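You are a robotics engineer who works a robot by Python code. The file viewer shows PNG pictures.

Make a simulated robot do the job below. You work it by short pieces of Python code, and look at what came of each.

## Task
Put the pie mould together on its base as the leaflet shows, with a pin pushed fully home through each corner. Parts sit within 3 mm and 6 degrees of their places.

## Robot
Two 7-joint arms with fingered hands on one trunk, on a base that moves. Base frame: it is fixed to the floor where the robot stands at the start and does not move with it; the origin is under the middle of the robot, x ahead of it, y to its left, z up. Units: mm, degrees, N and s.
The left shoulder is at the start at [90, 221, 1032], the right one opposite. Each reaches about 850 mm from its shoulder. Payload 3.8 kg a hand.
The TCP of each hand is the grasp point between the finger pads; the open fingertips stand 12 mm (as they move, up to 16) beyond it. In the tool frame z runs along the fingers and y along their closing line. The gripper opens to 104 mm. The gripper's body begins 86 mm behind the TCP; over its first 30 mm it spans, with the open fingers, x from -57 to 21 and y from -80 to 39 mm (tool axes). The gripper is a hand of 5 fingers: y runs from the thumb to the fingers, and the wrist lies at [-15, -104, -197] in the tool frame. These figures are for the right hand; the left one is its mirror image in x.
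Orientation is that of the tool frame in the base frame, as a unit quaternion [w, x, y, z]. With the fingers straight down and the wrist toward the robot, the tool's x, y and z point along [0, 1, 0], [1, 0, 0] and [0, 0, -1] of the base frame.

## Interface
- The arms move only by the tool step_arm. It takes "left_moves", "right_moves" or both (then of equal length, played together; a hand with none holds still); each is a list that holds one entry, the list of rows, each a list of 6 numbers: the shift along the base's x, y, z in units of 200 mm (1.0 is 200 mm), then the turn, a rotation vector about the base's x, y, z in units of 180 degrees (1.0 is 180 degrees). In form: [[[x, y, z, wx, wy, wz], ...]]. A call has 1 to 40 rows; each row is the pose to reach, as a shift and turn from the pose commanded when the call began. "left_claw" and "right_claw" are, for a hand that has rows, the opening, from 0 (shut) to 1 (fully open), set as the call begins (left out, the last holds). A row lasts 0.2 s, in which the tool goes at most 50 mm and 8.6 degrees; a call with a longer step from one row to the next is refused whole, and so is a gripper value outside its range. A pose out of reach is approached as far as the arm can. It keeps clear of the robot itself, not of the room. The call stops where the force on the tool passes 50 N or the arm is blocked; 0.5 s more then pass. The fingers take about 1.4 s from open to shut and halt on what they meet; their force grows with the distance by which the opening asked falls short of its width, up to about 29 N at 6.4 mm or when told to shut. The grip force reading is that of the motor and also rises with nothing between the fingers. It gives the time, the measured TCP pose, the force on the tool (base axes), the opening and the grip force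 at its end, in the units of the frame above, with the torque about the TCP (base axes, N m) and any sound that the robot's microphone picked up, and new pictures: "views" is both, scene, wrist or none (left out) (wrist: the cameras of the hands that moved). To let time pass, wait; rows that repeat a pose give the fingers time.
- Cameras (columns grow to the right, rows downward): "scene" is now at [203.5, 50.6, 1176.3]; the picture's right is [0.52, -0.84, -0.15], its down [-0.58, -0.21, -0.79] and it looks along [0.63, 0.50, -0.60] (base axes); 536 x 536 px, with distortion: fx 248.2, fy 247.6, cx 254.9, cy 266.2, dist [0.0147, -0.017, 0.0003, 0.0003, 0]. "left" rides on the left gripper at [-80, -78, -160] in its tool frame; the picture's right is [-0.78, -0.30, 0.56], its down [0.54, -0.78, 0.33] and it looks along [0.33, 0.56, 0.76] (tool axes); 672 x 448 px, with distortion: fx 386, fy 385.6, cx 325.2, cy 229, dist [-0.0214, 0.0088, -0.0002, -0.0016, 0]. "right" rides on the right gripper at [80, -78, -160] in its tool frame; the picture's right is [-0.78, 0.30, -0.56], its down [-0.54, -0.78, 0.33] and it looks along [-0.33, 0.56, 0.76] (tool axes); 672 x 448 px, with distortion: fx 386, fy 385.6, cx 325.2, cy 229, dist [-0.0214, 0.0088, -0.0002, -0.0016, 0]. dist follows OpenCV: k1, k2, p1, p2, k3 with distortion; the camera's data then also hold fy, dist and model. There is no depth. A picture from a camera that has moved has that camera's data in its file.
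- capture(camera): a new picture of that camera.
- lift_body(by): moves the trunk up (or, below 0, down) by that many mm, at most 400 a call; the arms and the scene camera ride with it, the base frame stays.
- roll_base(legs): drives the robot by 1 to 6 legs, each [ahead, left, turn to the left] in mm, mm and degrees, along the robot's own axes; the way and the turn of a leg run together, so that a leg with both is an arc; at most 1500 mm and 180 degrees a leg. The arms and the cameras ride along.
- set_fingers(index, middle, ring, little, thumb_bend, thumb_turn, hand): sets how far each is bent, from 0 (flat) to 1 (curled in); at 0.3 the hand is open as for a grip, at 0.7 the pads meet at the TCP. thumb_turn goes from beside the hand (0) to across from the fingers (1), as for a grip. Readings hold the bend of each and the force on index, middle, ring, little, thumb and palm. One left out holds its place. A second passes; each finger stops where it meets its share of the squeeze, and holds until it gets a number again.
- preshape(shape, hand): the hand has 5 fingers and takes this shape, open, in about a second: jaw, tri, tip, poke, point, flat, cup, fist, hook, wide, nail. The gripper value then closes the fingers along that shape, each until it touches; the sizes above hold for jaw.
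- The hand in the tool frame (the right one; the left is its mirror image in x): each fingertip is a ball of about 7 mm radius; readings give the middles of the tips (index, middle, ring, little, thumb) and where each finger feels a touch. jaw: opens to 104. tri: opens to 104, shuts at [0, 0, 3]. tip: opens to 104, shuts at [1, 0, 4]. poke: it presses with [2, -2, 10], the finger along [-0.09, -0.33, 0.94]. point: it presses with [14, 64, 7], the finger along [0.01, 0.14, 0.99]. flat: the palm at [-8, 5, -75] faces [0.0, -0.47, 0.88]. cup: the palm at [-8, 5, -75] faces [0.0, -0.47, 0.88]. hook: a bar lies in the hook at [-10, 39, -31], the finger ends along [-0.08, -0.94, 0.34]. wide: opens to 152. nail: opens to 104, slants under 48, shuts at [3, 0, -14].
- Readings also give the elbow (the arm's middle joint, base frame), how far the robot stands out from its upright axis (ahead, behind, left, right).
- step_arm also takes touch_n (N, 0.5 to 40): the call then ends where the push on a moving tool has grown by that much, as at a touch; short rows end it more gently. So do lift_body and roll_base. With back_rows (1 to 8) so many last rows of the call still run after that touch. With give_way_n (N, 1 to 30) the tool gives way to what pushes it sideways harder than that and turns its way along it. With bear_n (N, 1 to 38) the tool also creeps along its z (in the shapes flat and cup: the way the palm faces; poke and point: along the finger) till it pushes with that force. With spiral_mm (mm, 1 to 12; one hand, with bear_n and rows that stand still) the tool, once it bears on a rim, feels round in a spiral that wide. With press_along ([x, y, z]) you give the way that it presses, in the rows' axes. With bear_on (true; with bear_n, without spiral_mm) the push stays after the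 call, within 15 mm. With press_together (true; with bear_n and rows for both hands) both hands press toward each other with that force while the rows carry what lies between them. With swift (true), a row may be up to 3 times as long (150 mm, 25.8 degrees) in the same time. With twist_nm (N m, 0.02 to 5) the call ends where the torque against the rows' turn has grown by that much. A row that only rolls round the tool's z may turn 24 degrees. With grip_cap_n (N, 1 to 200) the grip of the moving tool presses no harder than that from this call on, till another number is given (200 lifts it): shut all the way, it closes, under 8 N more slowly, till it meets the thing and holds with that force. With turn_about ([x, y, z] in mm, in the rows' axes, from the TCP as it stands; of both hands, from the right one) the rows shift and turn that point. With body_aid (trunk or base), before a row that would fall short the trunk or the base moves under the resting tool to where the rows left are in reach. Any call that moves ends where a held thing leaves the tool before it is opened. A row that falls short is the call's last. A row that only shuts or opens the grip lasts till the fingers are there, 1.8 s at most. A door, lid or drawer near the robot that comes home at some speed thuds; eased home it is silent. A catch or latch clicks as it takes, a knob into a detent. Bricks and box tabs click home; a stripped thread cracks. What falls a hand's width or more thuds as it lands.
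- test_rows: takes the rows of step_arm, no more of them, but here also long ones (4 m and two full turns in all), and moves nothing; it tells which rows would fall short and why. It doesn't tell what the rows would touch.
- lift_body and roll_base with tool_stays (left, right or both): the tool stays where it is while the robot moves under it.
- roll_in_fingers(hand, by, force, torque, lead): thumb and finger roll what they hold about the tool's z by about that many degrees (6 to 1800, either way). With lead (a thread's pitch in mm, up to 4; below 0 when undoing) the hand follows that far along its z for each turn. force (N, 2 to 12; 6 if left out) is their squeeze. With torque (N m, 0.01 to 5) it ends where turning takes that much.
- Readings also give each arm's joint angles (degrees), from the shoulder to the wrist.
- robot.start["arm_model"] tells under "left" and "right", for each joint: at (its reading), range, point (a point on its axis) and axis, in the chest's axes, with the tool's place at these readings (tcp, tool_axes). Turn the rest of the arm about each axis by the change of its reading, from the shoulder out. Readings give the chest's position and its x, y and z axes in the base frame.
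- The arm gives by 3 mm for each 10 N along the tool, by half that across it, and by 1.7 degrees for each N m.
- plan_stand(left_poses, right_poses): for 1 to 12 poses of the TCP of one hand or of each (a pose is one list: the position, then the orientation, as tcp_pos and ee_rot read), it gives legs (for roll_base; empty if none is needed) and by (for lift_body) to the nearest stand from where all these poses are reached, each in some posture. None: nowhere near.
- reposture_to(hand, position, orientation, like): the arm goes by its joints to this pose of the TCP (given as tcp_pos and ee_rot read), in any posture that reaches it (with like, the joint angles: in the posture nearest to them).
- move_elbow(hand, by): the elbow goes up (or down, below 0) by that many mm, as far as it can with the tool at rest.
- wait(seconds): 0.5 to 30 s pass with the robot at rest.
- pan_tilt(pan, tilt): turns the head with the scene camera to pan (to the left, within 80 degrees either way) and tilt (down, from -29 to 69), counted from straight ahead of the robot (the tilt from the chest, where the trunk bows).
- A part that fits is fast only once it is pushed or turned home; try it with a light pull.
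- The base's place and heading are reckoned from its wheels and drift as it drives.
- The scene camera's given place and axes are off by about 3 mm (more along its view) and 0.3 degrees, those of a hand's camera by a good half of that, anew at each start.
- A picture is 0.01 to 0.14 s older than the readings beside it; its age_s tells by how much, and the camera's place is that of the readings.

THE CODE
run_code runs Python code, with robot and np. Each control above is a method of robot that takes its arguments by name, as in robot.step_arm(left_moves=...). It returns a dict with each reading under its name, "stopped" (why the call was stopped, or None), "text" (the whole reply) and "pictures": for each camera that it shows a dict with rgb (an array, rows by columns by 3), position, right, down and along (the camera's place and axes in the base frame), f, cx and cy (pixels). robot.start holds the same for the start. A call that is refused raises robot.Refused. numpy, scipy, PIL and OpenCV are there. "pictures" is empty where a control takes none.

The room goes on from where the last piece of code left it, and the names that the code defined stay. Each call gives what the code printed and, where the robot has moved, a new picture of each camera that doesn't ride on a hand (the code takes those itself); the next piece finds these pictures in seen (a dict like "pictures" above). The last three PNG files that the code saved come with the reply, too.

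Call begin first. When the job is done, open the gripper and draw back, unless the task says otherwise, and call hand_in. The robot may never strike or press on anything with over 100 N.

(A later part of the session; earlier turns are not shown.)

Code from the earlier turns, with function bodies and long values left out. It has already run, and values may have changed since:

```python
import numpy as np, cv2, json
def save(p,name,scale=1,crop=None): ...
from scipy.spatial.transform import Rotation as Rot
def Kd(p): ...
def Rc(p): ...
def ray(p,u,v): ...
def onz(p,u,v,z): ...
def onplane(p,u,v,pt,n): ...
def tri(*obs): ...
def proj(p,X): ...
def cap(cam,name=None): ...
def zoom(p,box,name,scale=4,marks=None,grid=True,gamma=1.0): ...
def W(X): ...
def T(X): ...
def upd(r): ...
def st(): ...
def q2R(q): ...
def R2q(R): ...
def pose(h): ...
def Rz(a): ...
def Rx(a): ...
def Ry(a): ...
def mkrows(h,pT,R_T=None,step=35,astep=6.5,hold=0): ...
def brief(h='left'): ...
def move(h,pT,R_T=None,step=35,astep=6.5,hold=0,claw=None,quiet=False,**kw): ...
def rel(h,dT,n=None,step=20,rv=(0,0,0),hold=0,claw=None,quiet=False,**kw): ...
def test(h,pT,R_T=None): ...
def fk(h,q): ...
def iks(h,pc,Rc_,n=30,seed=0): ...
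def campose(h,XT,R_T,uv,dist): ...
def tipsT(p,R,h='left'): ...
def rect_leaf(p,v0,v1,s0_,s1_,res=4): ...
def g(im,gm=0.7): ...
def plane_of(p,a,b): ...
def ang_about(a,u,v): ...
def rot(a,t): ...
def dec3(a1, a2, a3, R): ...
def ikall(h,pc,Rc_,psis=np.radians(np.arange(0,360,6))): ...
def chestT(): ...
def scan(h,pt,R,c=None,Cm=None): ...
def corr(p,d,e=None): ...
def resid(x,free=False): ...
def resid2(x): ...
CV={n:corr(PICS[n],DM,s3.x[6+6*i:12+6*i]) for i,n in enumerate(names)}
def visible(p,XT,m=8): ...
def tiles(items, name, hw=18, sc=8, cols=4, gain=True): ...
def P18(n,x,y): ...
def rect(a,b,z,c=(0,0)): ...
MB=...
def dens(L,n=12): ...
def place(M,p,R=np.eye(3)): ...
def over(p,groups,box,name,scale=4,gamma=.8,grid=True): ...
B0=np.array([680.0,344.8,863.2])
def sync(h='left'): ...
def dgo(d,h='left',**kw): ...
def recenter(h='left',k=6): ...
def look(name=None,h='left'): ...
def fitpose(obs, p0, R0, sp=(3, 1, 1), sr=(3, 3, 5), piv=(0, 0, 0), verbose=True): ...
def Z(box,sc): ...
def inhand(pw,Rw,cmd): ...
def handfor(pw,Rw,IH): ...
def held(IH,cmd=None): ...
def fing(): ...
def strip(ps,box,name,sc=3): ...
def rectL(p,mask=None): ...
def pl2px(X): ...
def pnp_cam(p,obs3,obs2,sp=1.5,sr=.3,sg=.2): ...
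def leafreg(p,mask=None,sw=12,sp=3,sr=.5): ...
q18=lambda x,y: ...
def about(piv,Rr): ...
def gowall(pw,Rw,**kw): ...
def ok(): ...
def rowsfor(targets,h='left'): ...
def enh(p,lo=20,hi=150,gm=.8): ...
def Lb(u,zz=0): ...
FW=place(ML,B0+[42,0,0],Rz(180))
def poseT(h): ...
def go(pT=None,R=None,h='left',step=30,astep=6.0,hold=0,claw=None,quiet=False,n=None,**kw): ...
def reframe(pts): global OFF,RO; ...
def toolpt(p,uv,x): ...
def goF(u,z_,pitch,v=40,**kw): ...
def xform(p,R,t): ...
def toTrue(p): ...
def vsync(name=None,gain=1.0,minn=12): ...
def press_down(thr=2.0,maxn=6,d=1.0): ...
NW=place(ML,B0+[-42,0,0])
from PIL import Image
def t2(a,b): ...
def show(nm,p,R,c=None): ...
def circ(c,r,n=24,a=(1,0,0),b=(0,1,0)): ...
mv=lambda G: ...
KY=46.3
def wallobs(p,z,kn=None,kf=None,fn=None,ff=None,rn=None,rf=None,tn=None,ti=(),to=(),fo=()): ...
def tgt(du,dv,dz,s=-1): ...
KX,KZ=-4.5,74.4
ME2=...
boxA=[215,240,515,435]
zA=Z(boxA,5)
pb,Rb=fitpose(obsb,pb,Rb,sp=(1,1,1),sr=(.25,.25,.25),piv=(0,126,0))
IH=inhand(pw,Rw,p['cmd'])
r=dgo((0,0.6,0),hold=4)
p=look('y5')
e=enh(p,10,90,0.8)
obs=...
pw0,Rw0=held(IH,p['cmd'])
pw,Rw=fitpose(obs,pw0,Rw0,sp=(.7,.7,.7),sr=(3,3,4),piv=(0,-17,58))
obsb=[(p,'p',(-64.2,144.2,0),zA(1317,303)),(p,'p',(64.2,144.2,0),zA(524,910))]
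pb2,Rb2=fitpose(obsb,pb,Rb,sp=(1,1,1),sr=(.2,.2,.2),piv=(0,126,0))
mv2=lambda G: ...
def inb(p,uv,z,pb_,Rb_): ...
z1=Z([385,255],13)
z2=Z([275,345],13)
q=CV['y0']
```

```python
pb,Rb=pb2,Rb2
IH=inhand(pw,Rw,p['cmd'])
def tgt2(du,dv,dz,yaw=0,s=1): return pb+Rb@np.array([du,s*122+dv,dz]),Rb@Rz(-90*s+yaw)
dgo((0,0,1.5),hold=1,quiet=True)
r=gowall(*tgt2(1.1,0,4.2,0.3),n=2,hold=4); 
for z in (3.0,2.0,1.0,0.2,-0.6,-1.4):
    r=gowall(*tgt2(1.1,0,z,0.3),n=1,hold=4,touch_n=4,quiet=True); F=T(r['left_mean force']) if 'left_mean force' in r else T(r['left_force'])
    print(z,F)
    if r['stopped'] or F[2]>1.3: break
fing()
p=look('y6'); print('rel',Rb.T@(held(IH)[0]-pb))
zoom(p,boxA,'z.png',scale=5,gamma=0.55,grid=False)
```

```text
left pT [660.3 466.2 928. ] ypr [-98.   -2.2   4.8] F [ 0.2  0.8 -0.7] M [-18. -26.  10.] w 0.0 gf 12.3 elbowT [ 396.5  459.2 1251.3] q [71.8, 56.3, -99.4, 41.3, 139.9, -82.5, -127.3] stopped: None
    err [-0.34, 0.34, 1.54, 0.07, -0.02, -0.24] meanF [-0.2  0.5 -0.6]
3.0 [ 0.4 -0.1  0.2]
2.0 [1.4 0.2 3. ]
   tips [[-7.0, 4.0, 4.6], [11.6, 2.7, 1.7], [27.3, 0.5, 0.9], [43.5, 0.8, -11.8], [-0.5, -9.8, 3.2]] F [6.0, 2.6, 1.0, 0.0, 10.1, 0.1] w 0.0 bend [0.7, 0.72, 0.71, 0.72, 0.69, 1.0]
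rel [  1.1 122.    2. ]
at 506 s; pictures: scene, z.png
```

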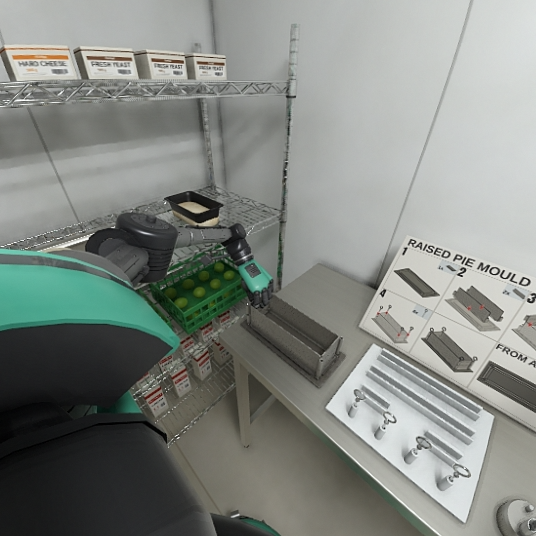

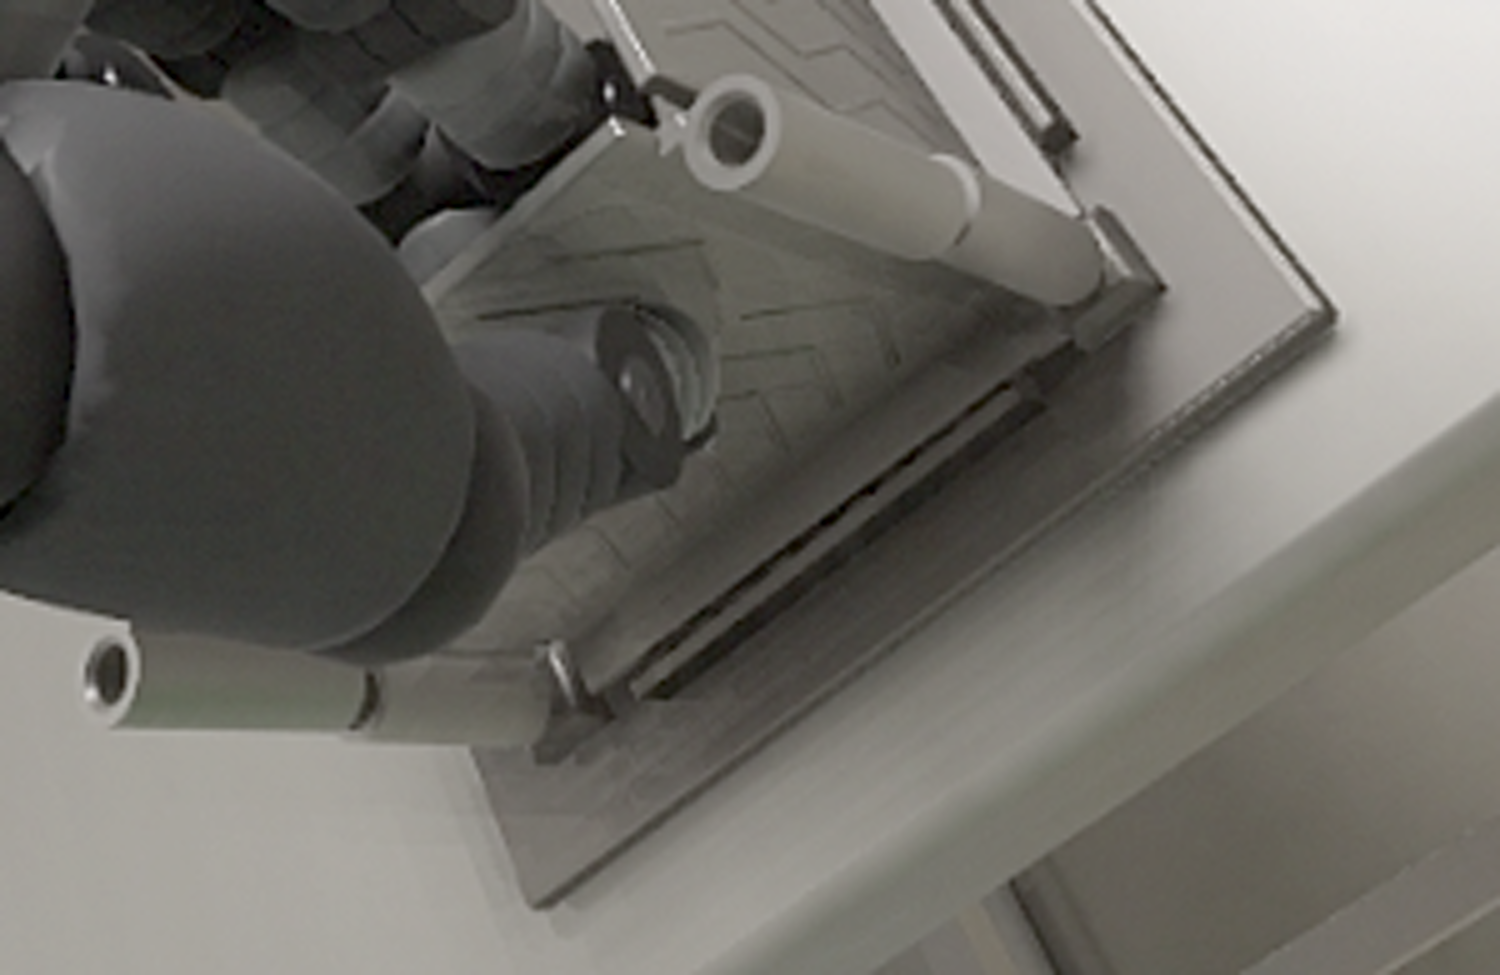

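```python
from scipy.ndimage import map_coordinates
import matplotlib; matplotlib.use('Agg'); import matplotlib.pyplot as plt
```

```text
Traceback (most recent call last):
  File "code125", line 2, in <module>
    import matplotlib; matplotlib.use('Agg'); import matplotlib.pyplot as plt
    ^^^^^^^^^^^^^^^^^
ModuleNotFoundError: No module named 'matplotlib'
at 506 s; pictures: none, as the robot has not moved
```

```python
from scipy.ndimage import map_coordinates
def rect(p,pb_,Rb_,z,ur,vr,res=12,lo=10,hi=110):
    us=np.arange(ur[0],ur[1],1/res);vs=np.arange(vr[0],vr[1],1/res);U,V=np.meshgrid(us,vs)
    X=np.c_[U.ravel(),V.ravel(),np.full(U.size,z)]@Rb_.T+pb_
    uv=proj(p,W(X));g=p['rgb'].astype(float).mean(2)
    im=map_coordinates(g,[uv[:,1],uv[:,0]],order=3,mode='nearest').reshape(U.shape)
    im=(255*np.clip((im-lo)/(hi-lo),0,1)**.7).astype(np.uint8);im=np.dstack([im]*3).copy()
    for v in range(int(np.ceil(vr[0]/2))*2,int(vr[1]),2):
        y=int((v-vr[0])*res);cv2.line(im,(0,y),(6,y),(255,255,0));cv2.putText(im,str(v),(8,y+4),0,.35,(255,255,0))
        for u in range(int(np.ceil(ur[0]/10))*10,int(ur[1]),10): cv2.circle(im,(int((u-ur[0])*res),y),1,(255,0,0),-1)
    for u in range(int(np.ceil(ur[0]/10))*10,int(ur[1]),10): cv2.putText(im,str(u),(int((u-ur[0])*res)-8,10),0,.35,(255,255,0))
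    return im
r=dgo((0,0,1.6),hold=4); fing()
p=look('y7')
zoom(p,boxA,'z.png',scale=5,gamma=0.55,grid=False)
q=CV['y2'];zB=Z([240,50,420,200],5)
pbq,Rbq=fitpose([(q,'p',(-64.2,144.2,0),zA(1390,346)),(q,'p',(64.2,144.2,0),zA(657,905)),(q,'p',(-64.2,-144.2,0),zB(392,249),.6)],pb,Rb,sp=(1.5,1.5,1.5),sr=(.2,.2,.3),piv=(0,126,0))
q6=CV['y6']
pb6,Rb6=fitpose([(q6,'p',(-64.2,144.2,0),zA(1329,310)),(q6,'p',(64.2,144.2,0),zA(533,905))],pb,Rb,sp=(1.5,1.5,1.5),sr=(.2,.2,.3),piv=(0,126,0))
Image.fromarray(np.vstack([rect(q,pbq,Rbq,3,(-58,58),(116,148)),rect(q6,pb6,Rb6,3,(-58,58),(116,148))])).save('r.png')
```

```text
left pT [661.1 466.5 927.3] ypr [-98.   -2.2   4.7] F [ 1.1 -0.1  1.2] M [  4. -22. -30.] w 0.0 gf 11.9 elbowT [ 394.4  463.5 1252.4] q [71.6, 56.3, -99.2, 41.2, 139.8, -82.6, -127.4] stopped: None
    err [0.53, 0.71, 1.44, 0.09, 0.09, -0.24] meanF [ 0.6 -0.1  0.4]
   tips [[-7.0, 4.0, 4.6], [11.0, 3.1, 3.5], [28.2, 1.0, 0.3], [43.5, 0.8, -11.8], [-0.5, -9.8, 3.2]] F [6.0, 2.2, 1.3, 0.0, 9.4, 0.0] w 0.0 bend [0.7, 0.71, 0.71, 0.72, 0.69, 1.0]
dx [1.24, -0.02, 0.39, 0.27, -0.17, 0.03] sd [0.26, 0.26, 0.6, 0.14, 0.18, 0.1] res [-0.6, 0.3, 1.0, 0.0, -0.5, -1.1]
dx [-0.49, 0.62, -0.18, -0.0, 0.02, 0.18] sd [0.28, 0.26, 0.64, 0.2, 0.19, 0.14] res [0.0, 0.2, -0.1, -0.2]
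at 507 s; pictures: scene, z.png, r.png
```

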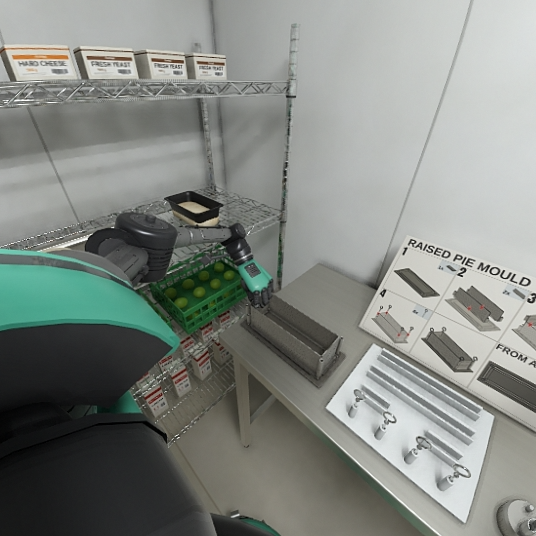

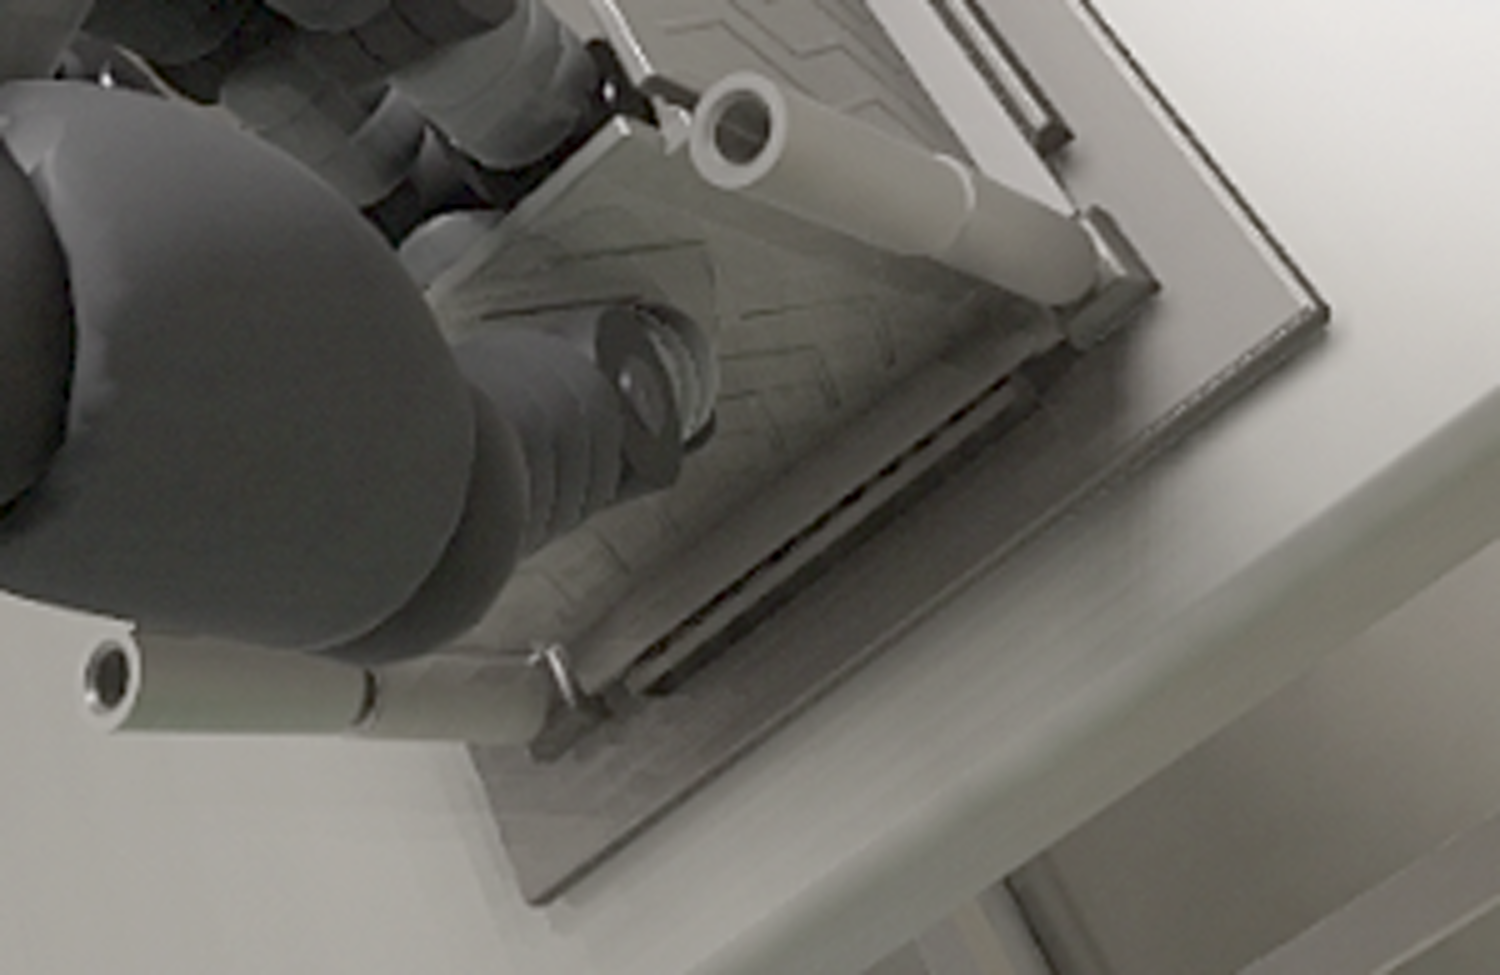

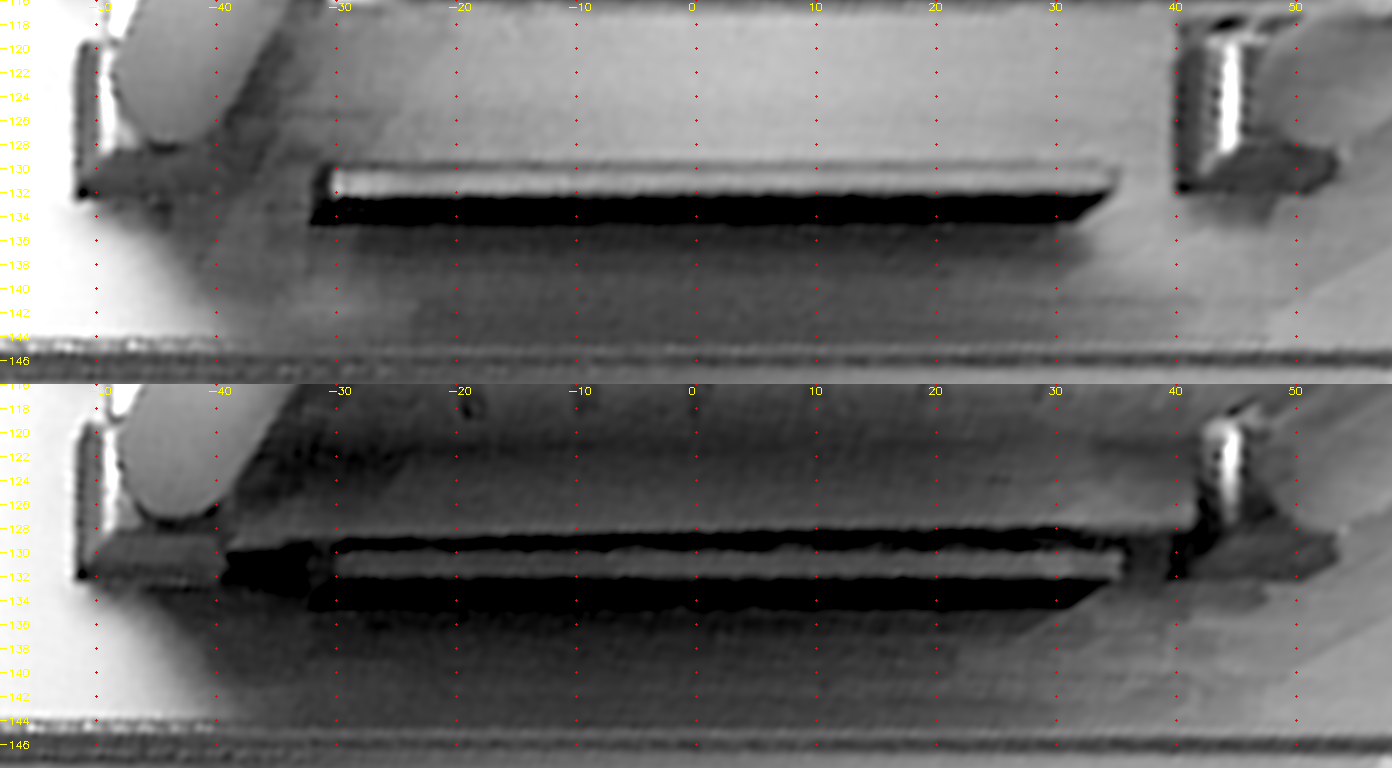

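```python
dgo((0,0,2.0),hold=1,quiet=True)
pw,Rw=held(IH)
r=gowall(pw+[0.6,0,0],Rz(1.0)@Rw,n=2,hold=4); fing()
p=look('y8')
zoom(p,boxA,'z.png',scale=5,gamma=0.55,grid=False)
print('rel',Rb6.T@(held(IH)[0]-pb6))
Image.fromarray(np.vstack([rect(p,pb6,Rb6,3,(-58,58),(116,148)),rect(p,pb6,Rb6,7,(-58,58),(116,148))])).save('r.png')
```

```text
left pT [661.4 465.3 928.9] ypr [-96.7  -2.3   4.8] F [ 0.7  0.5 -0.8] M [22.  4.  0.] w 0.0 gf 12.0 elbowT [ 394.8  463.9 1254.5] q [71.8, 57.0, -99.0, 42.4, 139.8, -81.7, -126.1] stopped: None
    err [0.24, -0.24, 1.04, 0.02, 0.01, 0.02] meanF [-0.2  0.6 -0.6]
   tips [[-7.0, 4.0, 4.6], [11.0, 3.1, 3.5], [27.5, 1.5, 0.9], [43.5, 0.8, -11.8], [-0.5, -9.8, 3.2]] F [5.3, 2.2, 1.5, 0.0, 9.7, 0.1] w 0.0 bend [0.7, 0.71, 0.71, 0.72, 0.69, 1.0]
rel [  2.1 121.4   5.8]
at 508 s; pictures: scene, z.png, r.png
```

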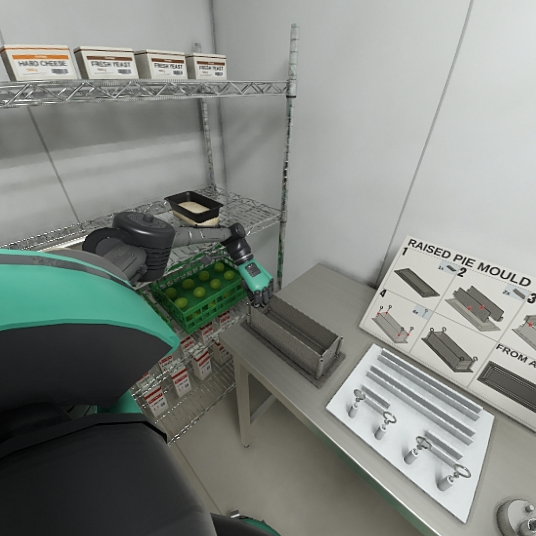

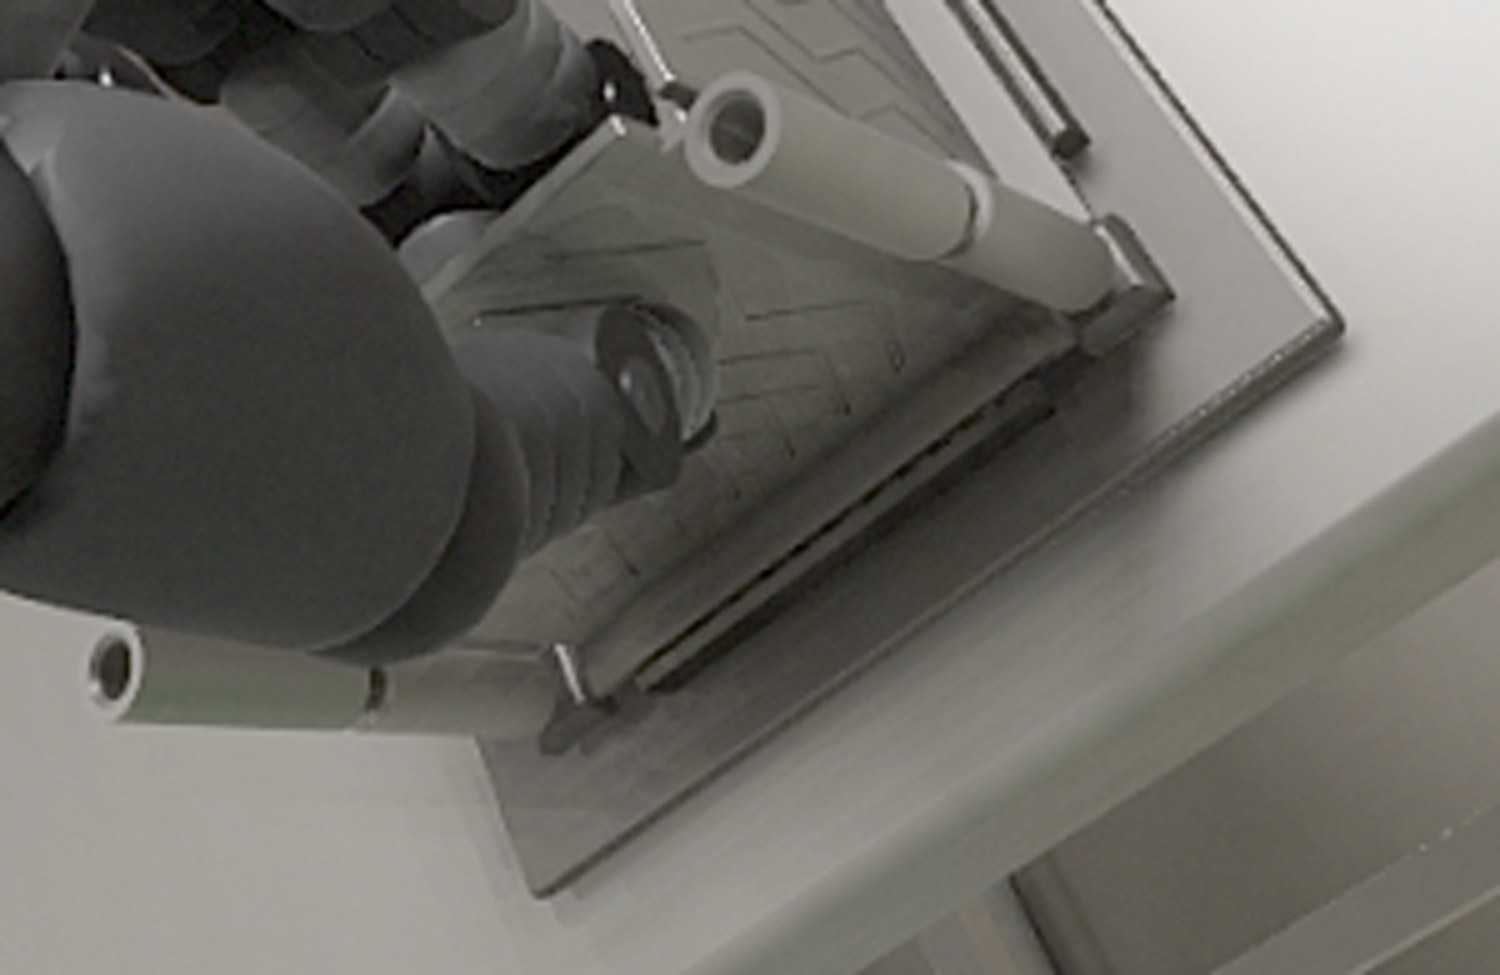

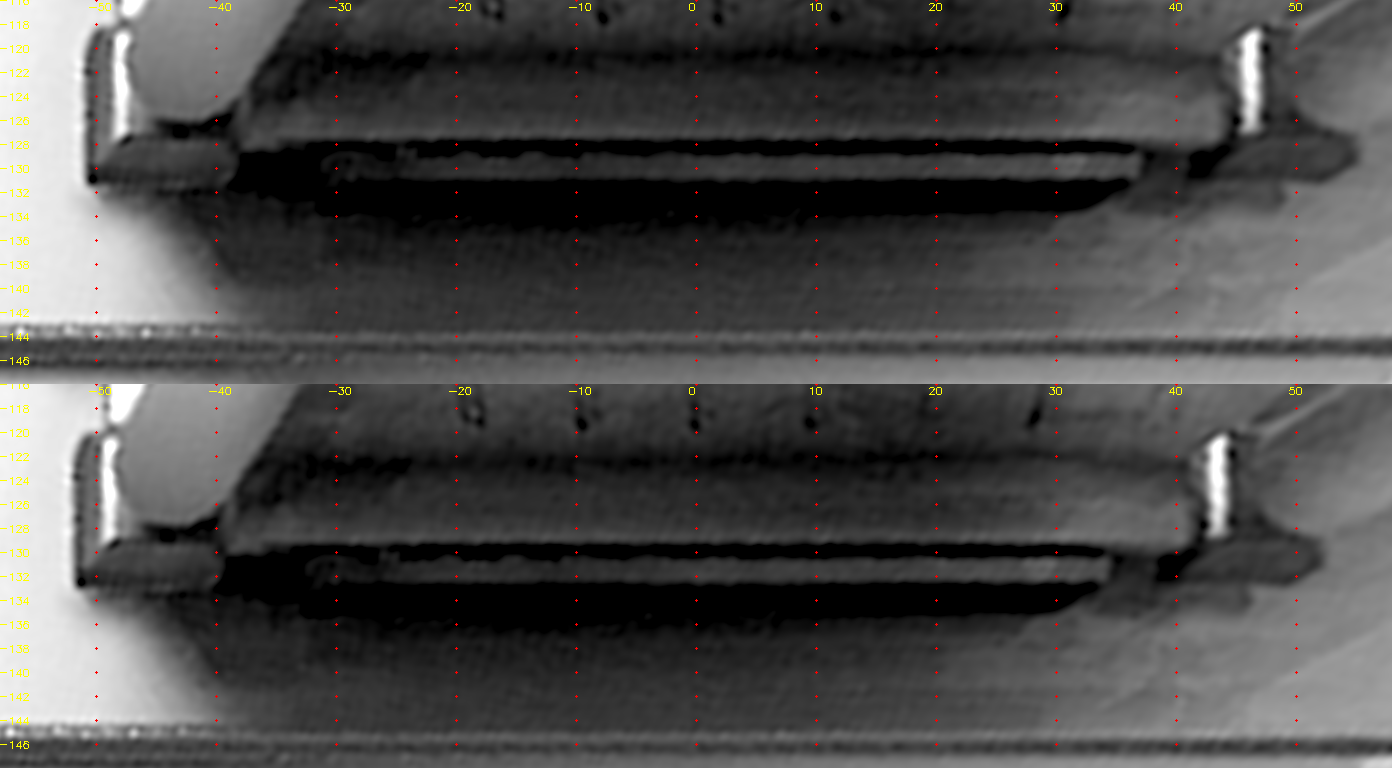

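```python
obs=wallobs(p,zA,kn=(733,130),kf=(114,672),fn=(1077,343),ff=(598,700),tn=(617,124),ti=[(590,136),(425,285)],to=[(590,160),(440,297)],fo=[(900,465),(650,657)])
pw0,Rw0=held(IH,p['cmd'])
pw,Rw=fitpose(obs,pw0,Rw0,sp=(.7,.7,.7),sr=(3,3,4),piv=(0,-17,58))
obsb=[(p,'p',(-64.2,144.2,0),zA(1338,322)),(p,'p',(64.2,144.2,0),zA(536,893))]
pb2,Rb2=fitpose(obsb,pb6,Rb6,sp=(1,1,1),sr=(.2,.2,.2),piv=(0,126,0))
print('rel',Rb2.T@(pw-pb2),Rot.from_matrix(Rb2.T@Rw).as_euler('ZYX',degrees=True))
for s in (1,-1): print(Rb2.T@(pw+Rw@[KX,s*KY,41]-pb2),Rb2.T@(pw+Rw@[0,s*40,80]-pb2),Rb2.T@(pw+Rw@[-7.7,s*40,0]-pb2))
zoom(enh(p,10,140),[325,235,425,305],'z.png',scale=13,grid=False)
over(enh(p,10,120),[place(ME2,pw,Rw),place(MB,pb2,Rb2),mv2(FW+NW)],boxA,'o.png',scale=5,gamma=1,grid=False)
```

```text
dx [-0.58, 0.03, -0.13, 1.01, 0.74, -1.38] sd [0.23, 0.27, 0.42, 0.17, 0.17, 0.2] res [-1.4, -0.8, -1.6, -0.8, -1.6, -1.5, 0.2, -1.0, 1.1, -0.3, 0.6, 0.5, 1.2, 0.4, 2.0, 0.7]
dx [0.61, -0.5, 1.19, 0.01, -0.08, -0.06] sd [0.26, 0.23, 0.57, 0.2, 0.19, 0.13] res [-0.2, 0.1, 0.6, 0.0]
rel [  0.2 122.5   4.3] [-90.2   1.   -0.8]
[ 47.1 126.2  44.7] [ 41.3 121.   83.7] [ 40.3 130.1   3.8]
[-45.5 126.5  46. ] [-38.7 121.3  84.8] [-39.7 130.4   4.9]
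at 508 s; pictures: z.png, o.png
```

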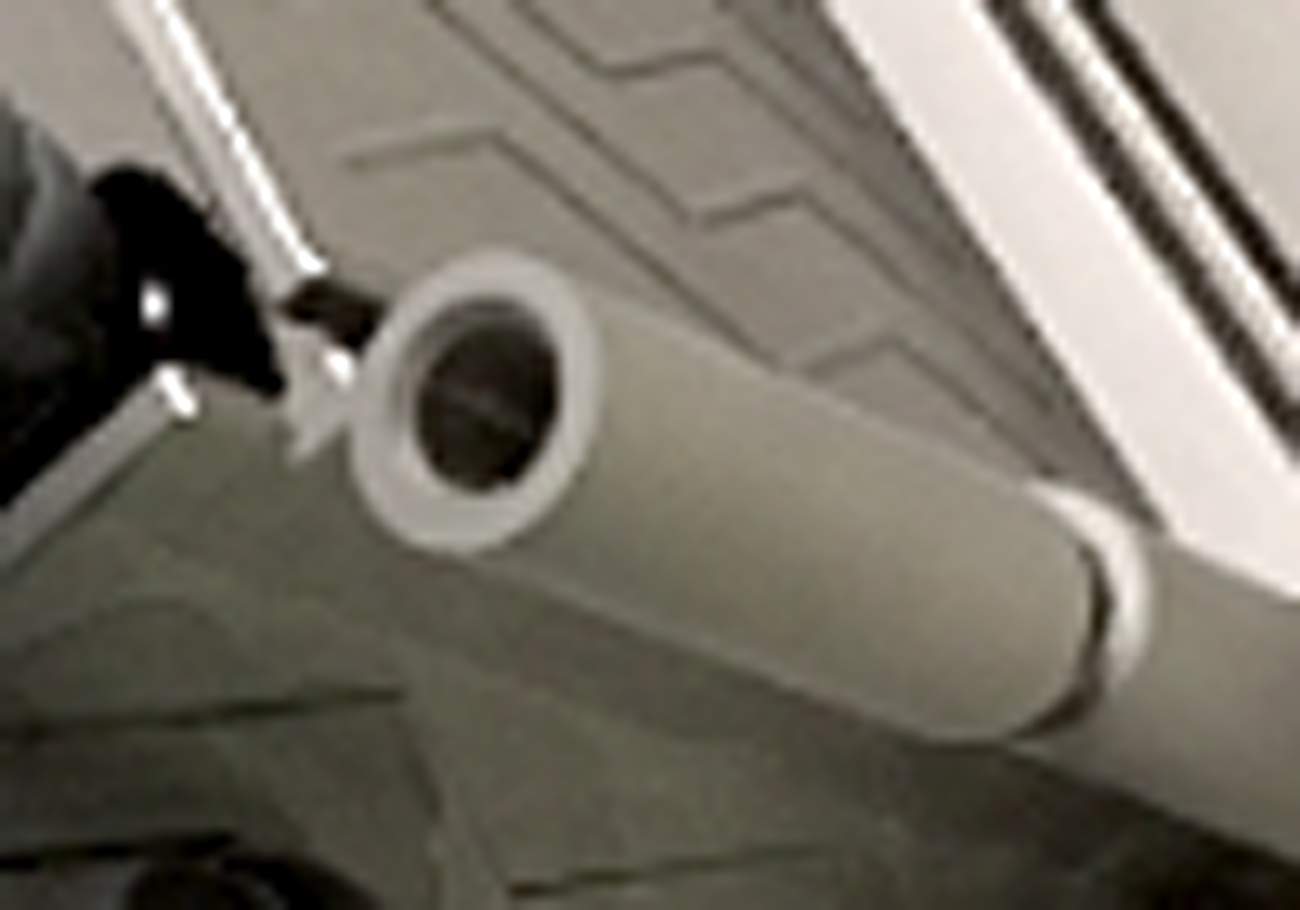

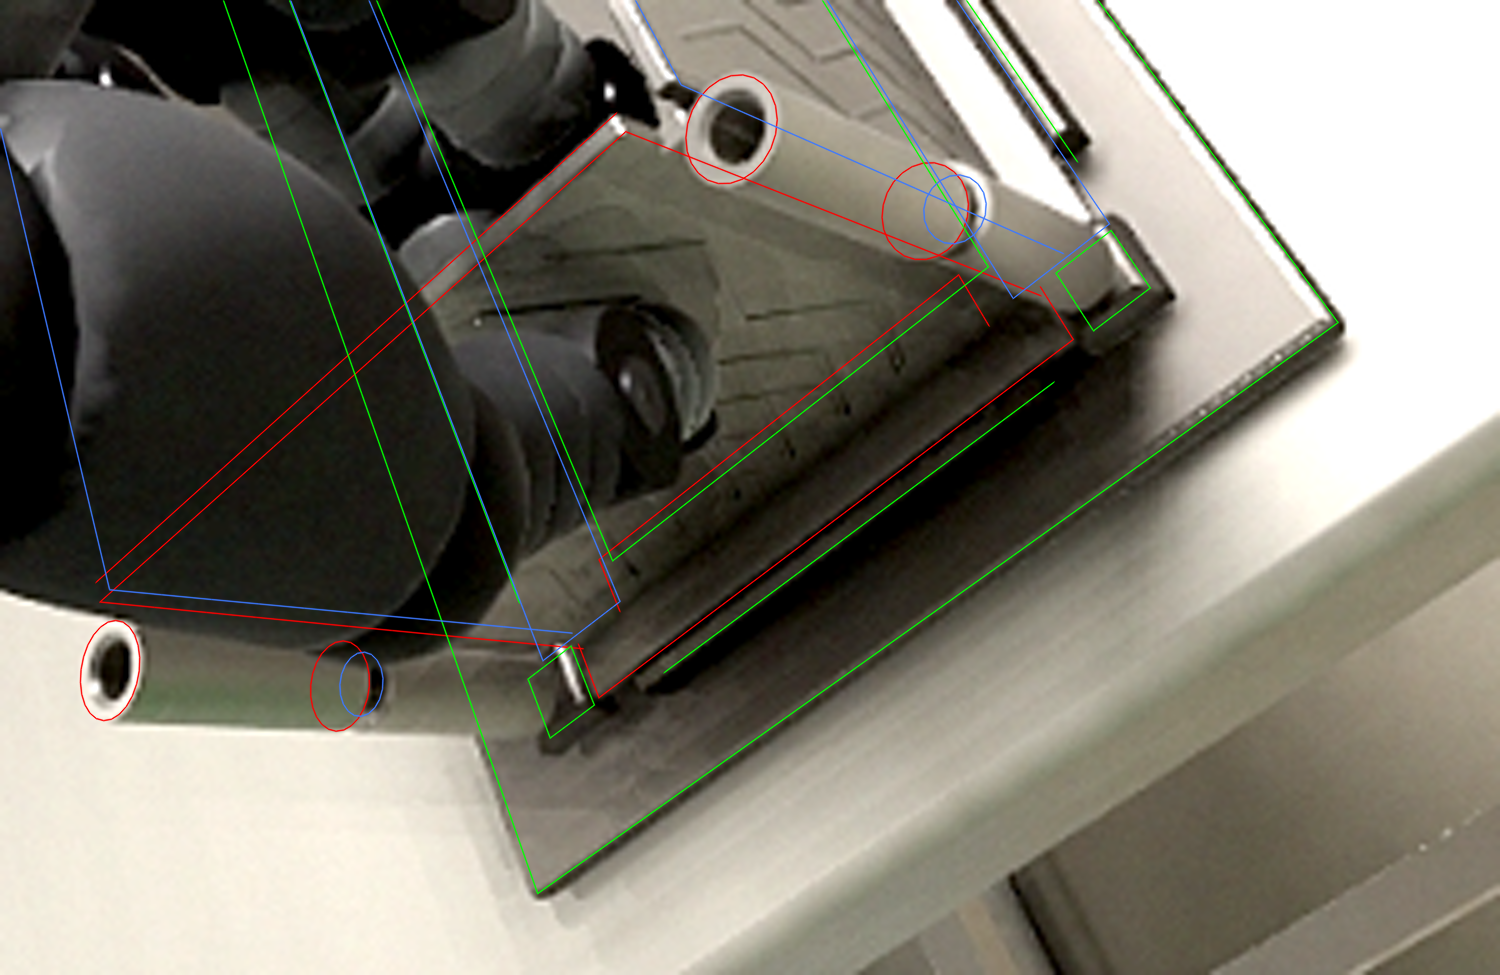

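```python
pb,Rb=pb2,Rb2
IH=inhand(pw,Rw,p['cmd'])
r=gowall(*tgt2(0.7,-0.4,4.8,0),n=2,hold=4); 
p=look('y9')
for z in (3.6,2.6,1.6,0.8,0.0,-0.8,-1.6):
    r=gowall(*tgt2(0.7,-0.4,z,0),n=1,hold=4,touch_n=4,quiet=True); F=T(r['left_mean force']) if 'left_mean force' in r else T(r['left_force'])
    print(z,F)
    if r['stopped'] or F[2]>1.2: break
fing()
p=look('y10'); print('rel',Rb.T@(held(IH)[0]-pb))
zoom(p,boxA,'z.png',scale=5,gamma=0.55,grid=False)
Image.fromarray(np.vstack([rect(CV['y9'],pb,Rb,4,(-58,58),(116,148)),rect(p,pb,Rb,4,(-58,58),(116,148))])).save('r.png')
```

```text
left pT [660.3 464.8 929.8] ypr [-96.4  -3.1   5.7] F [-0.3 -0.   0.1] M [ 2. 41. 30.] w 0.0 gf 12.1 elbowT [ 389.   465.1 1254.4] q [71.2, 57.9, -98.3, 43.2, 140.7, -81.2, -126.7] stopped: None
    err [-0.59, -0.78, 1.59, 0.15, 0.05, 0.17] meanF [-0.1  0.1 -0.7]
3.6 [-0.3  0.2 -0.6]
2.6 [-0.2  0.2 -0.6]
1.6 [-0.1 -0.  -0.6]
0.8 [-0.1 -0.3 -0.6]
0.0 [-0.3 -0.1 -0.5]
-0.8 [ 0.2  0.3 -0.5]
-1.6 [ 0.7 -0.4  0.8]
   tips [[-5.8, 4.3, 4.0], [11.0, 3.1, 3.5], [27.6, 0.8, -0.1], [43.5, 0.8, -11.8], [0.3, -10.0, 2.8]] F [5.5, 3.0, 1.5, 0.0, 9.7, 0.0] w 0.0 bend [0.7, 0.71, 0.71, 0.72, 0.69, 1.0]
rel [  0.7 121.6  -1.6]
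at 518 s; pictures: scene, z.png, r.png
```

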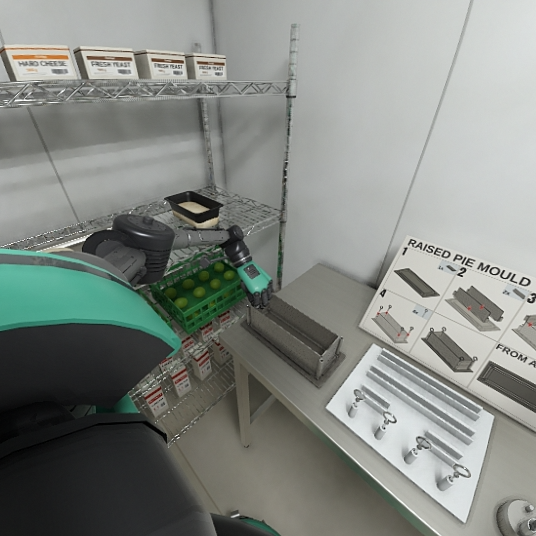

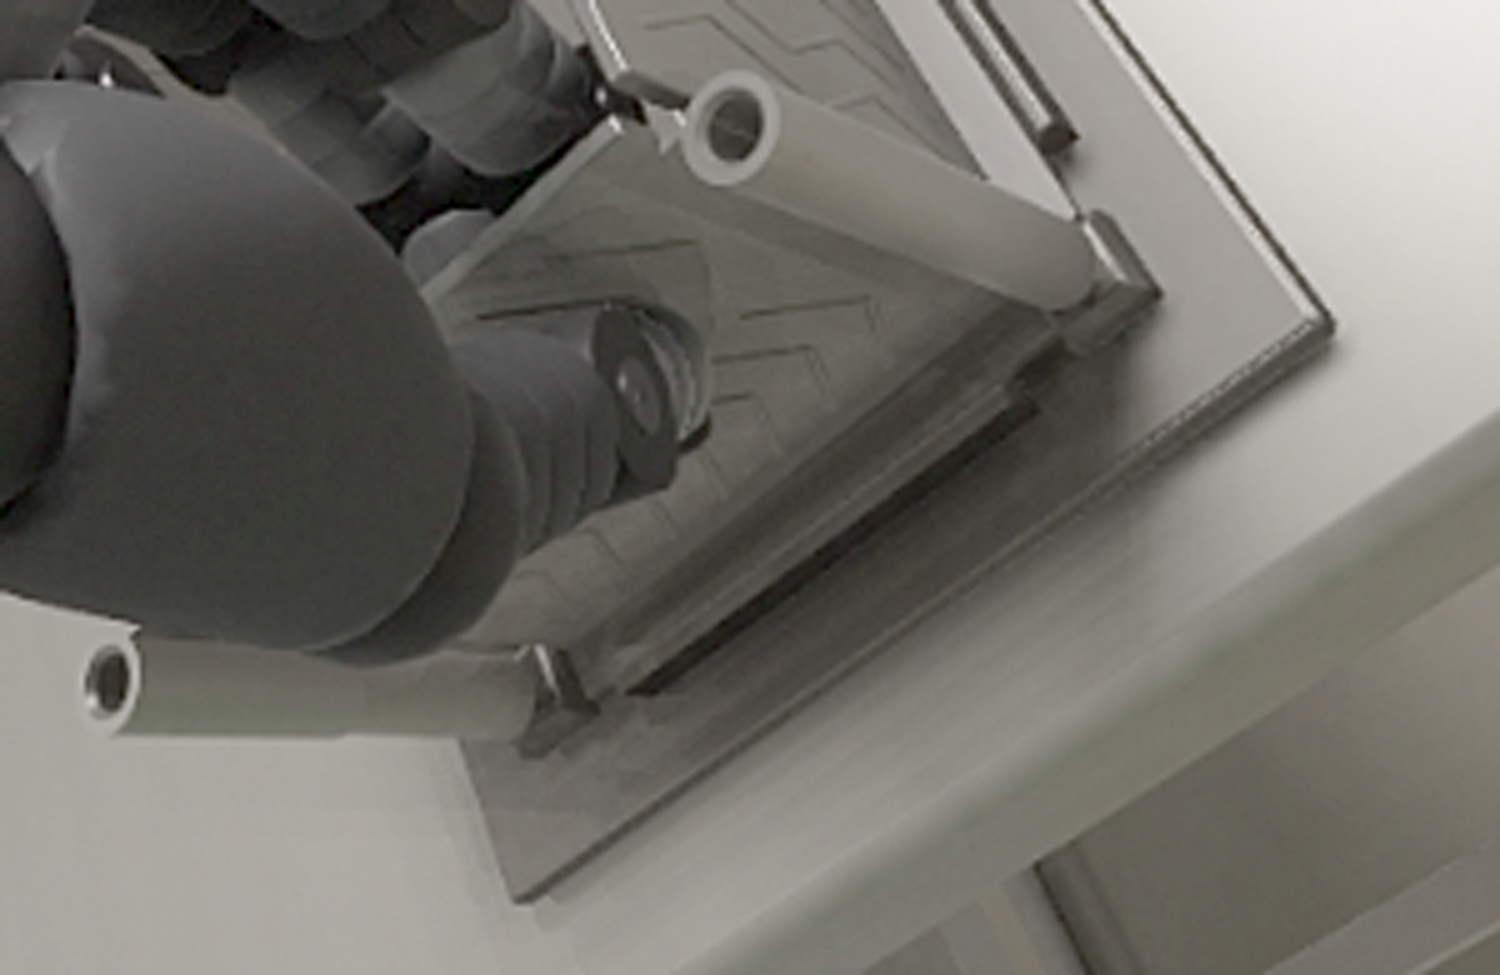

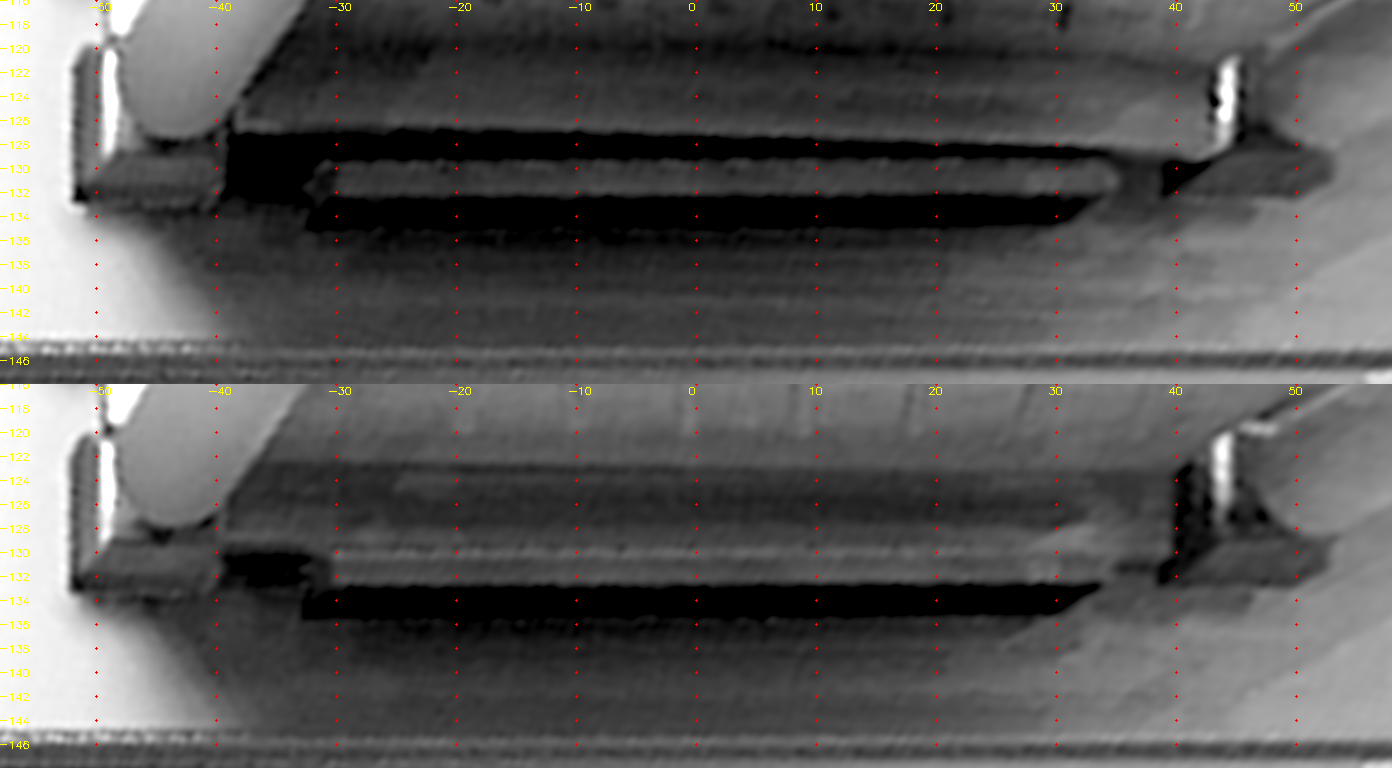

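```python
dgo((0,0,0.3),hold=1,quiet=True)
r=go(hold=5,claw=0.13); fing()
r=go(hold=3,claw=0.2); fing()
b=look('y11')
zoom(b,boxA,'z.png',scale=5,gamma=0.55,grid=False)
r=dgo((0,0,45),step=8,hold=1,touch_n=3); fing()
r=dgo((0,-30,40),step=15,hold=2)
p=look('y12')
Image.fromarray(p['rgb']).resize((1210,806),Image.LANCZOS).save('w7.png')
```

```text
left pT [661.5 465.5 922. ] ypr [-96.4  -3.1   5.8] F [-0.5 -0.4 -0.6] M [-25. -13. -10.] w 11.9 gf 0.1 elbowT [ 390.   463.1 1250.2] q [70.2, 57.0, -97.9, 41.7, 140.8, -81.2, -127.4] stopped: None
    err [0.71, -0.12, -0.11, 0.12, -0.06, 0.17] meanF [-0.2 -0.   0.2]
   tips [[-6.1, 13.0, 3.9], [11.6, 12.9, 5.2], [27.8, 13.7, 1.3], [42.3, 16.9, -12.7], [-0.3, -14.9, 3.6]] F [0.0, 0.1, 0.1, 0.0, 0.1, 0.0] w 11.9 bend [0.64, 0.65, 0.65, 0.65, 0.65, 1.0]
left pT [661.5 465.5 922. ] ypr [-96.4  -3.1   5.8] F [ 0.3 -0.1  0. ] M [-29.  40.  10.] w 18.9 gf 0.0 elbowT [ 390.   463.1 1250.2] q [70.2, 57.0, -97.9, 41.7, 140.8, -81.2, -127.4] stopped: None
    err [0.71, -0.12, -0.11, 0.12, -0.06, 0.17] meanF [-0.1  0.  -0.1]
   tips [[-6.9, 16.9, 4.3], [11.1, 17.0, 3.9], [27.2, 18.0, 1.1], [42.3, 20.3, -12.5], [0.4, -18.7, 3.1]] F [0.1, 0.0, 0.1, 0.0, 0.0, 0.0] w 18.9 bend [0.62, 0.62, 0.62, 0.62, 0.62, 1.0]
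left pT [659.1 466.8 968.4] ypr [-96.5  -3.1   5.8] F [ 0.4 -0.4 -0.7] M [-44.  -7. -10.] w 18.9 gf 0.1 elbowT [ 375.   480.4 1268. ] q [75.1, 62.4, -96.3, 50.0, 137.2, -82.7, -121.6] stopped: None
    err [-1.67, 1.25, 1.29, 0.13, -0.06, 0.06] meanF 
   tips [[-6.9, 16.9, 4.3], [11.1, 17.0, 3.9], [27.2, 18.0, 1.1], [42.3, 20.3, -12.5], [0.4, -18.7, 3.1]] F [0.0, 0.0, 0.0, 0.1, 0.0, 0.0] w 18.9 bend [0.62, 0.62, 0.62, 0.62, 0.62, 1.0]
left pT [ 660.9  434.9 1007.6] ypr [-96.3  -3.    5.9] F [-0.4  0.7  0.7] M [ -6. -19.  20.] w 18.9 gf 0.2 elbowT [ 361.   493.7 1292.3] q [82.0, 67.5, -98.6, 63.0, 135.6, -80.3, -113.0] stopped: None
    err [0.08, -0.66, 0.49, 0.21, -0.19, 0.29] meanF [-0.2 -0.   0. ]
at 526 s; pictures: scene, z.png, w7.png
```

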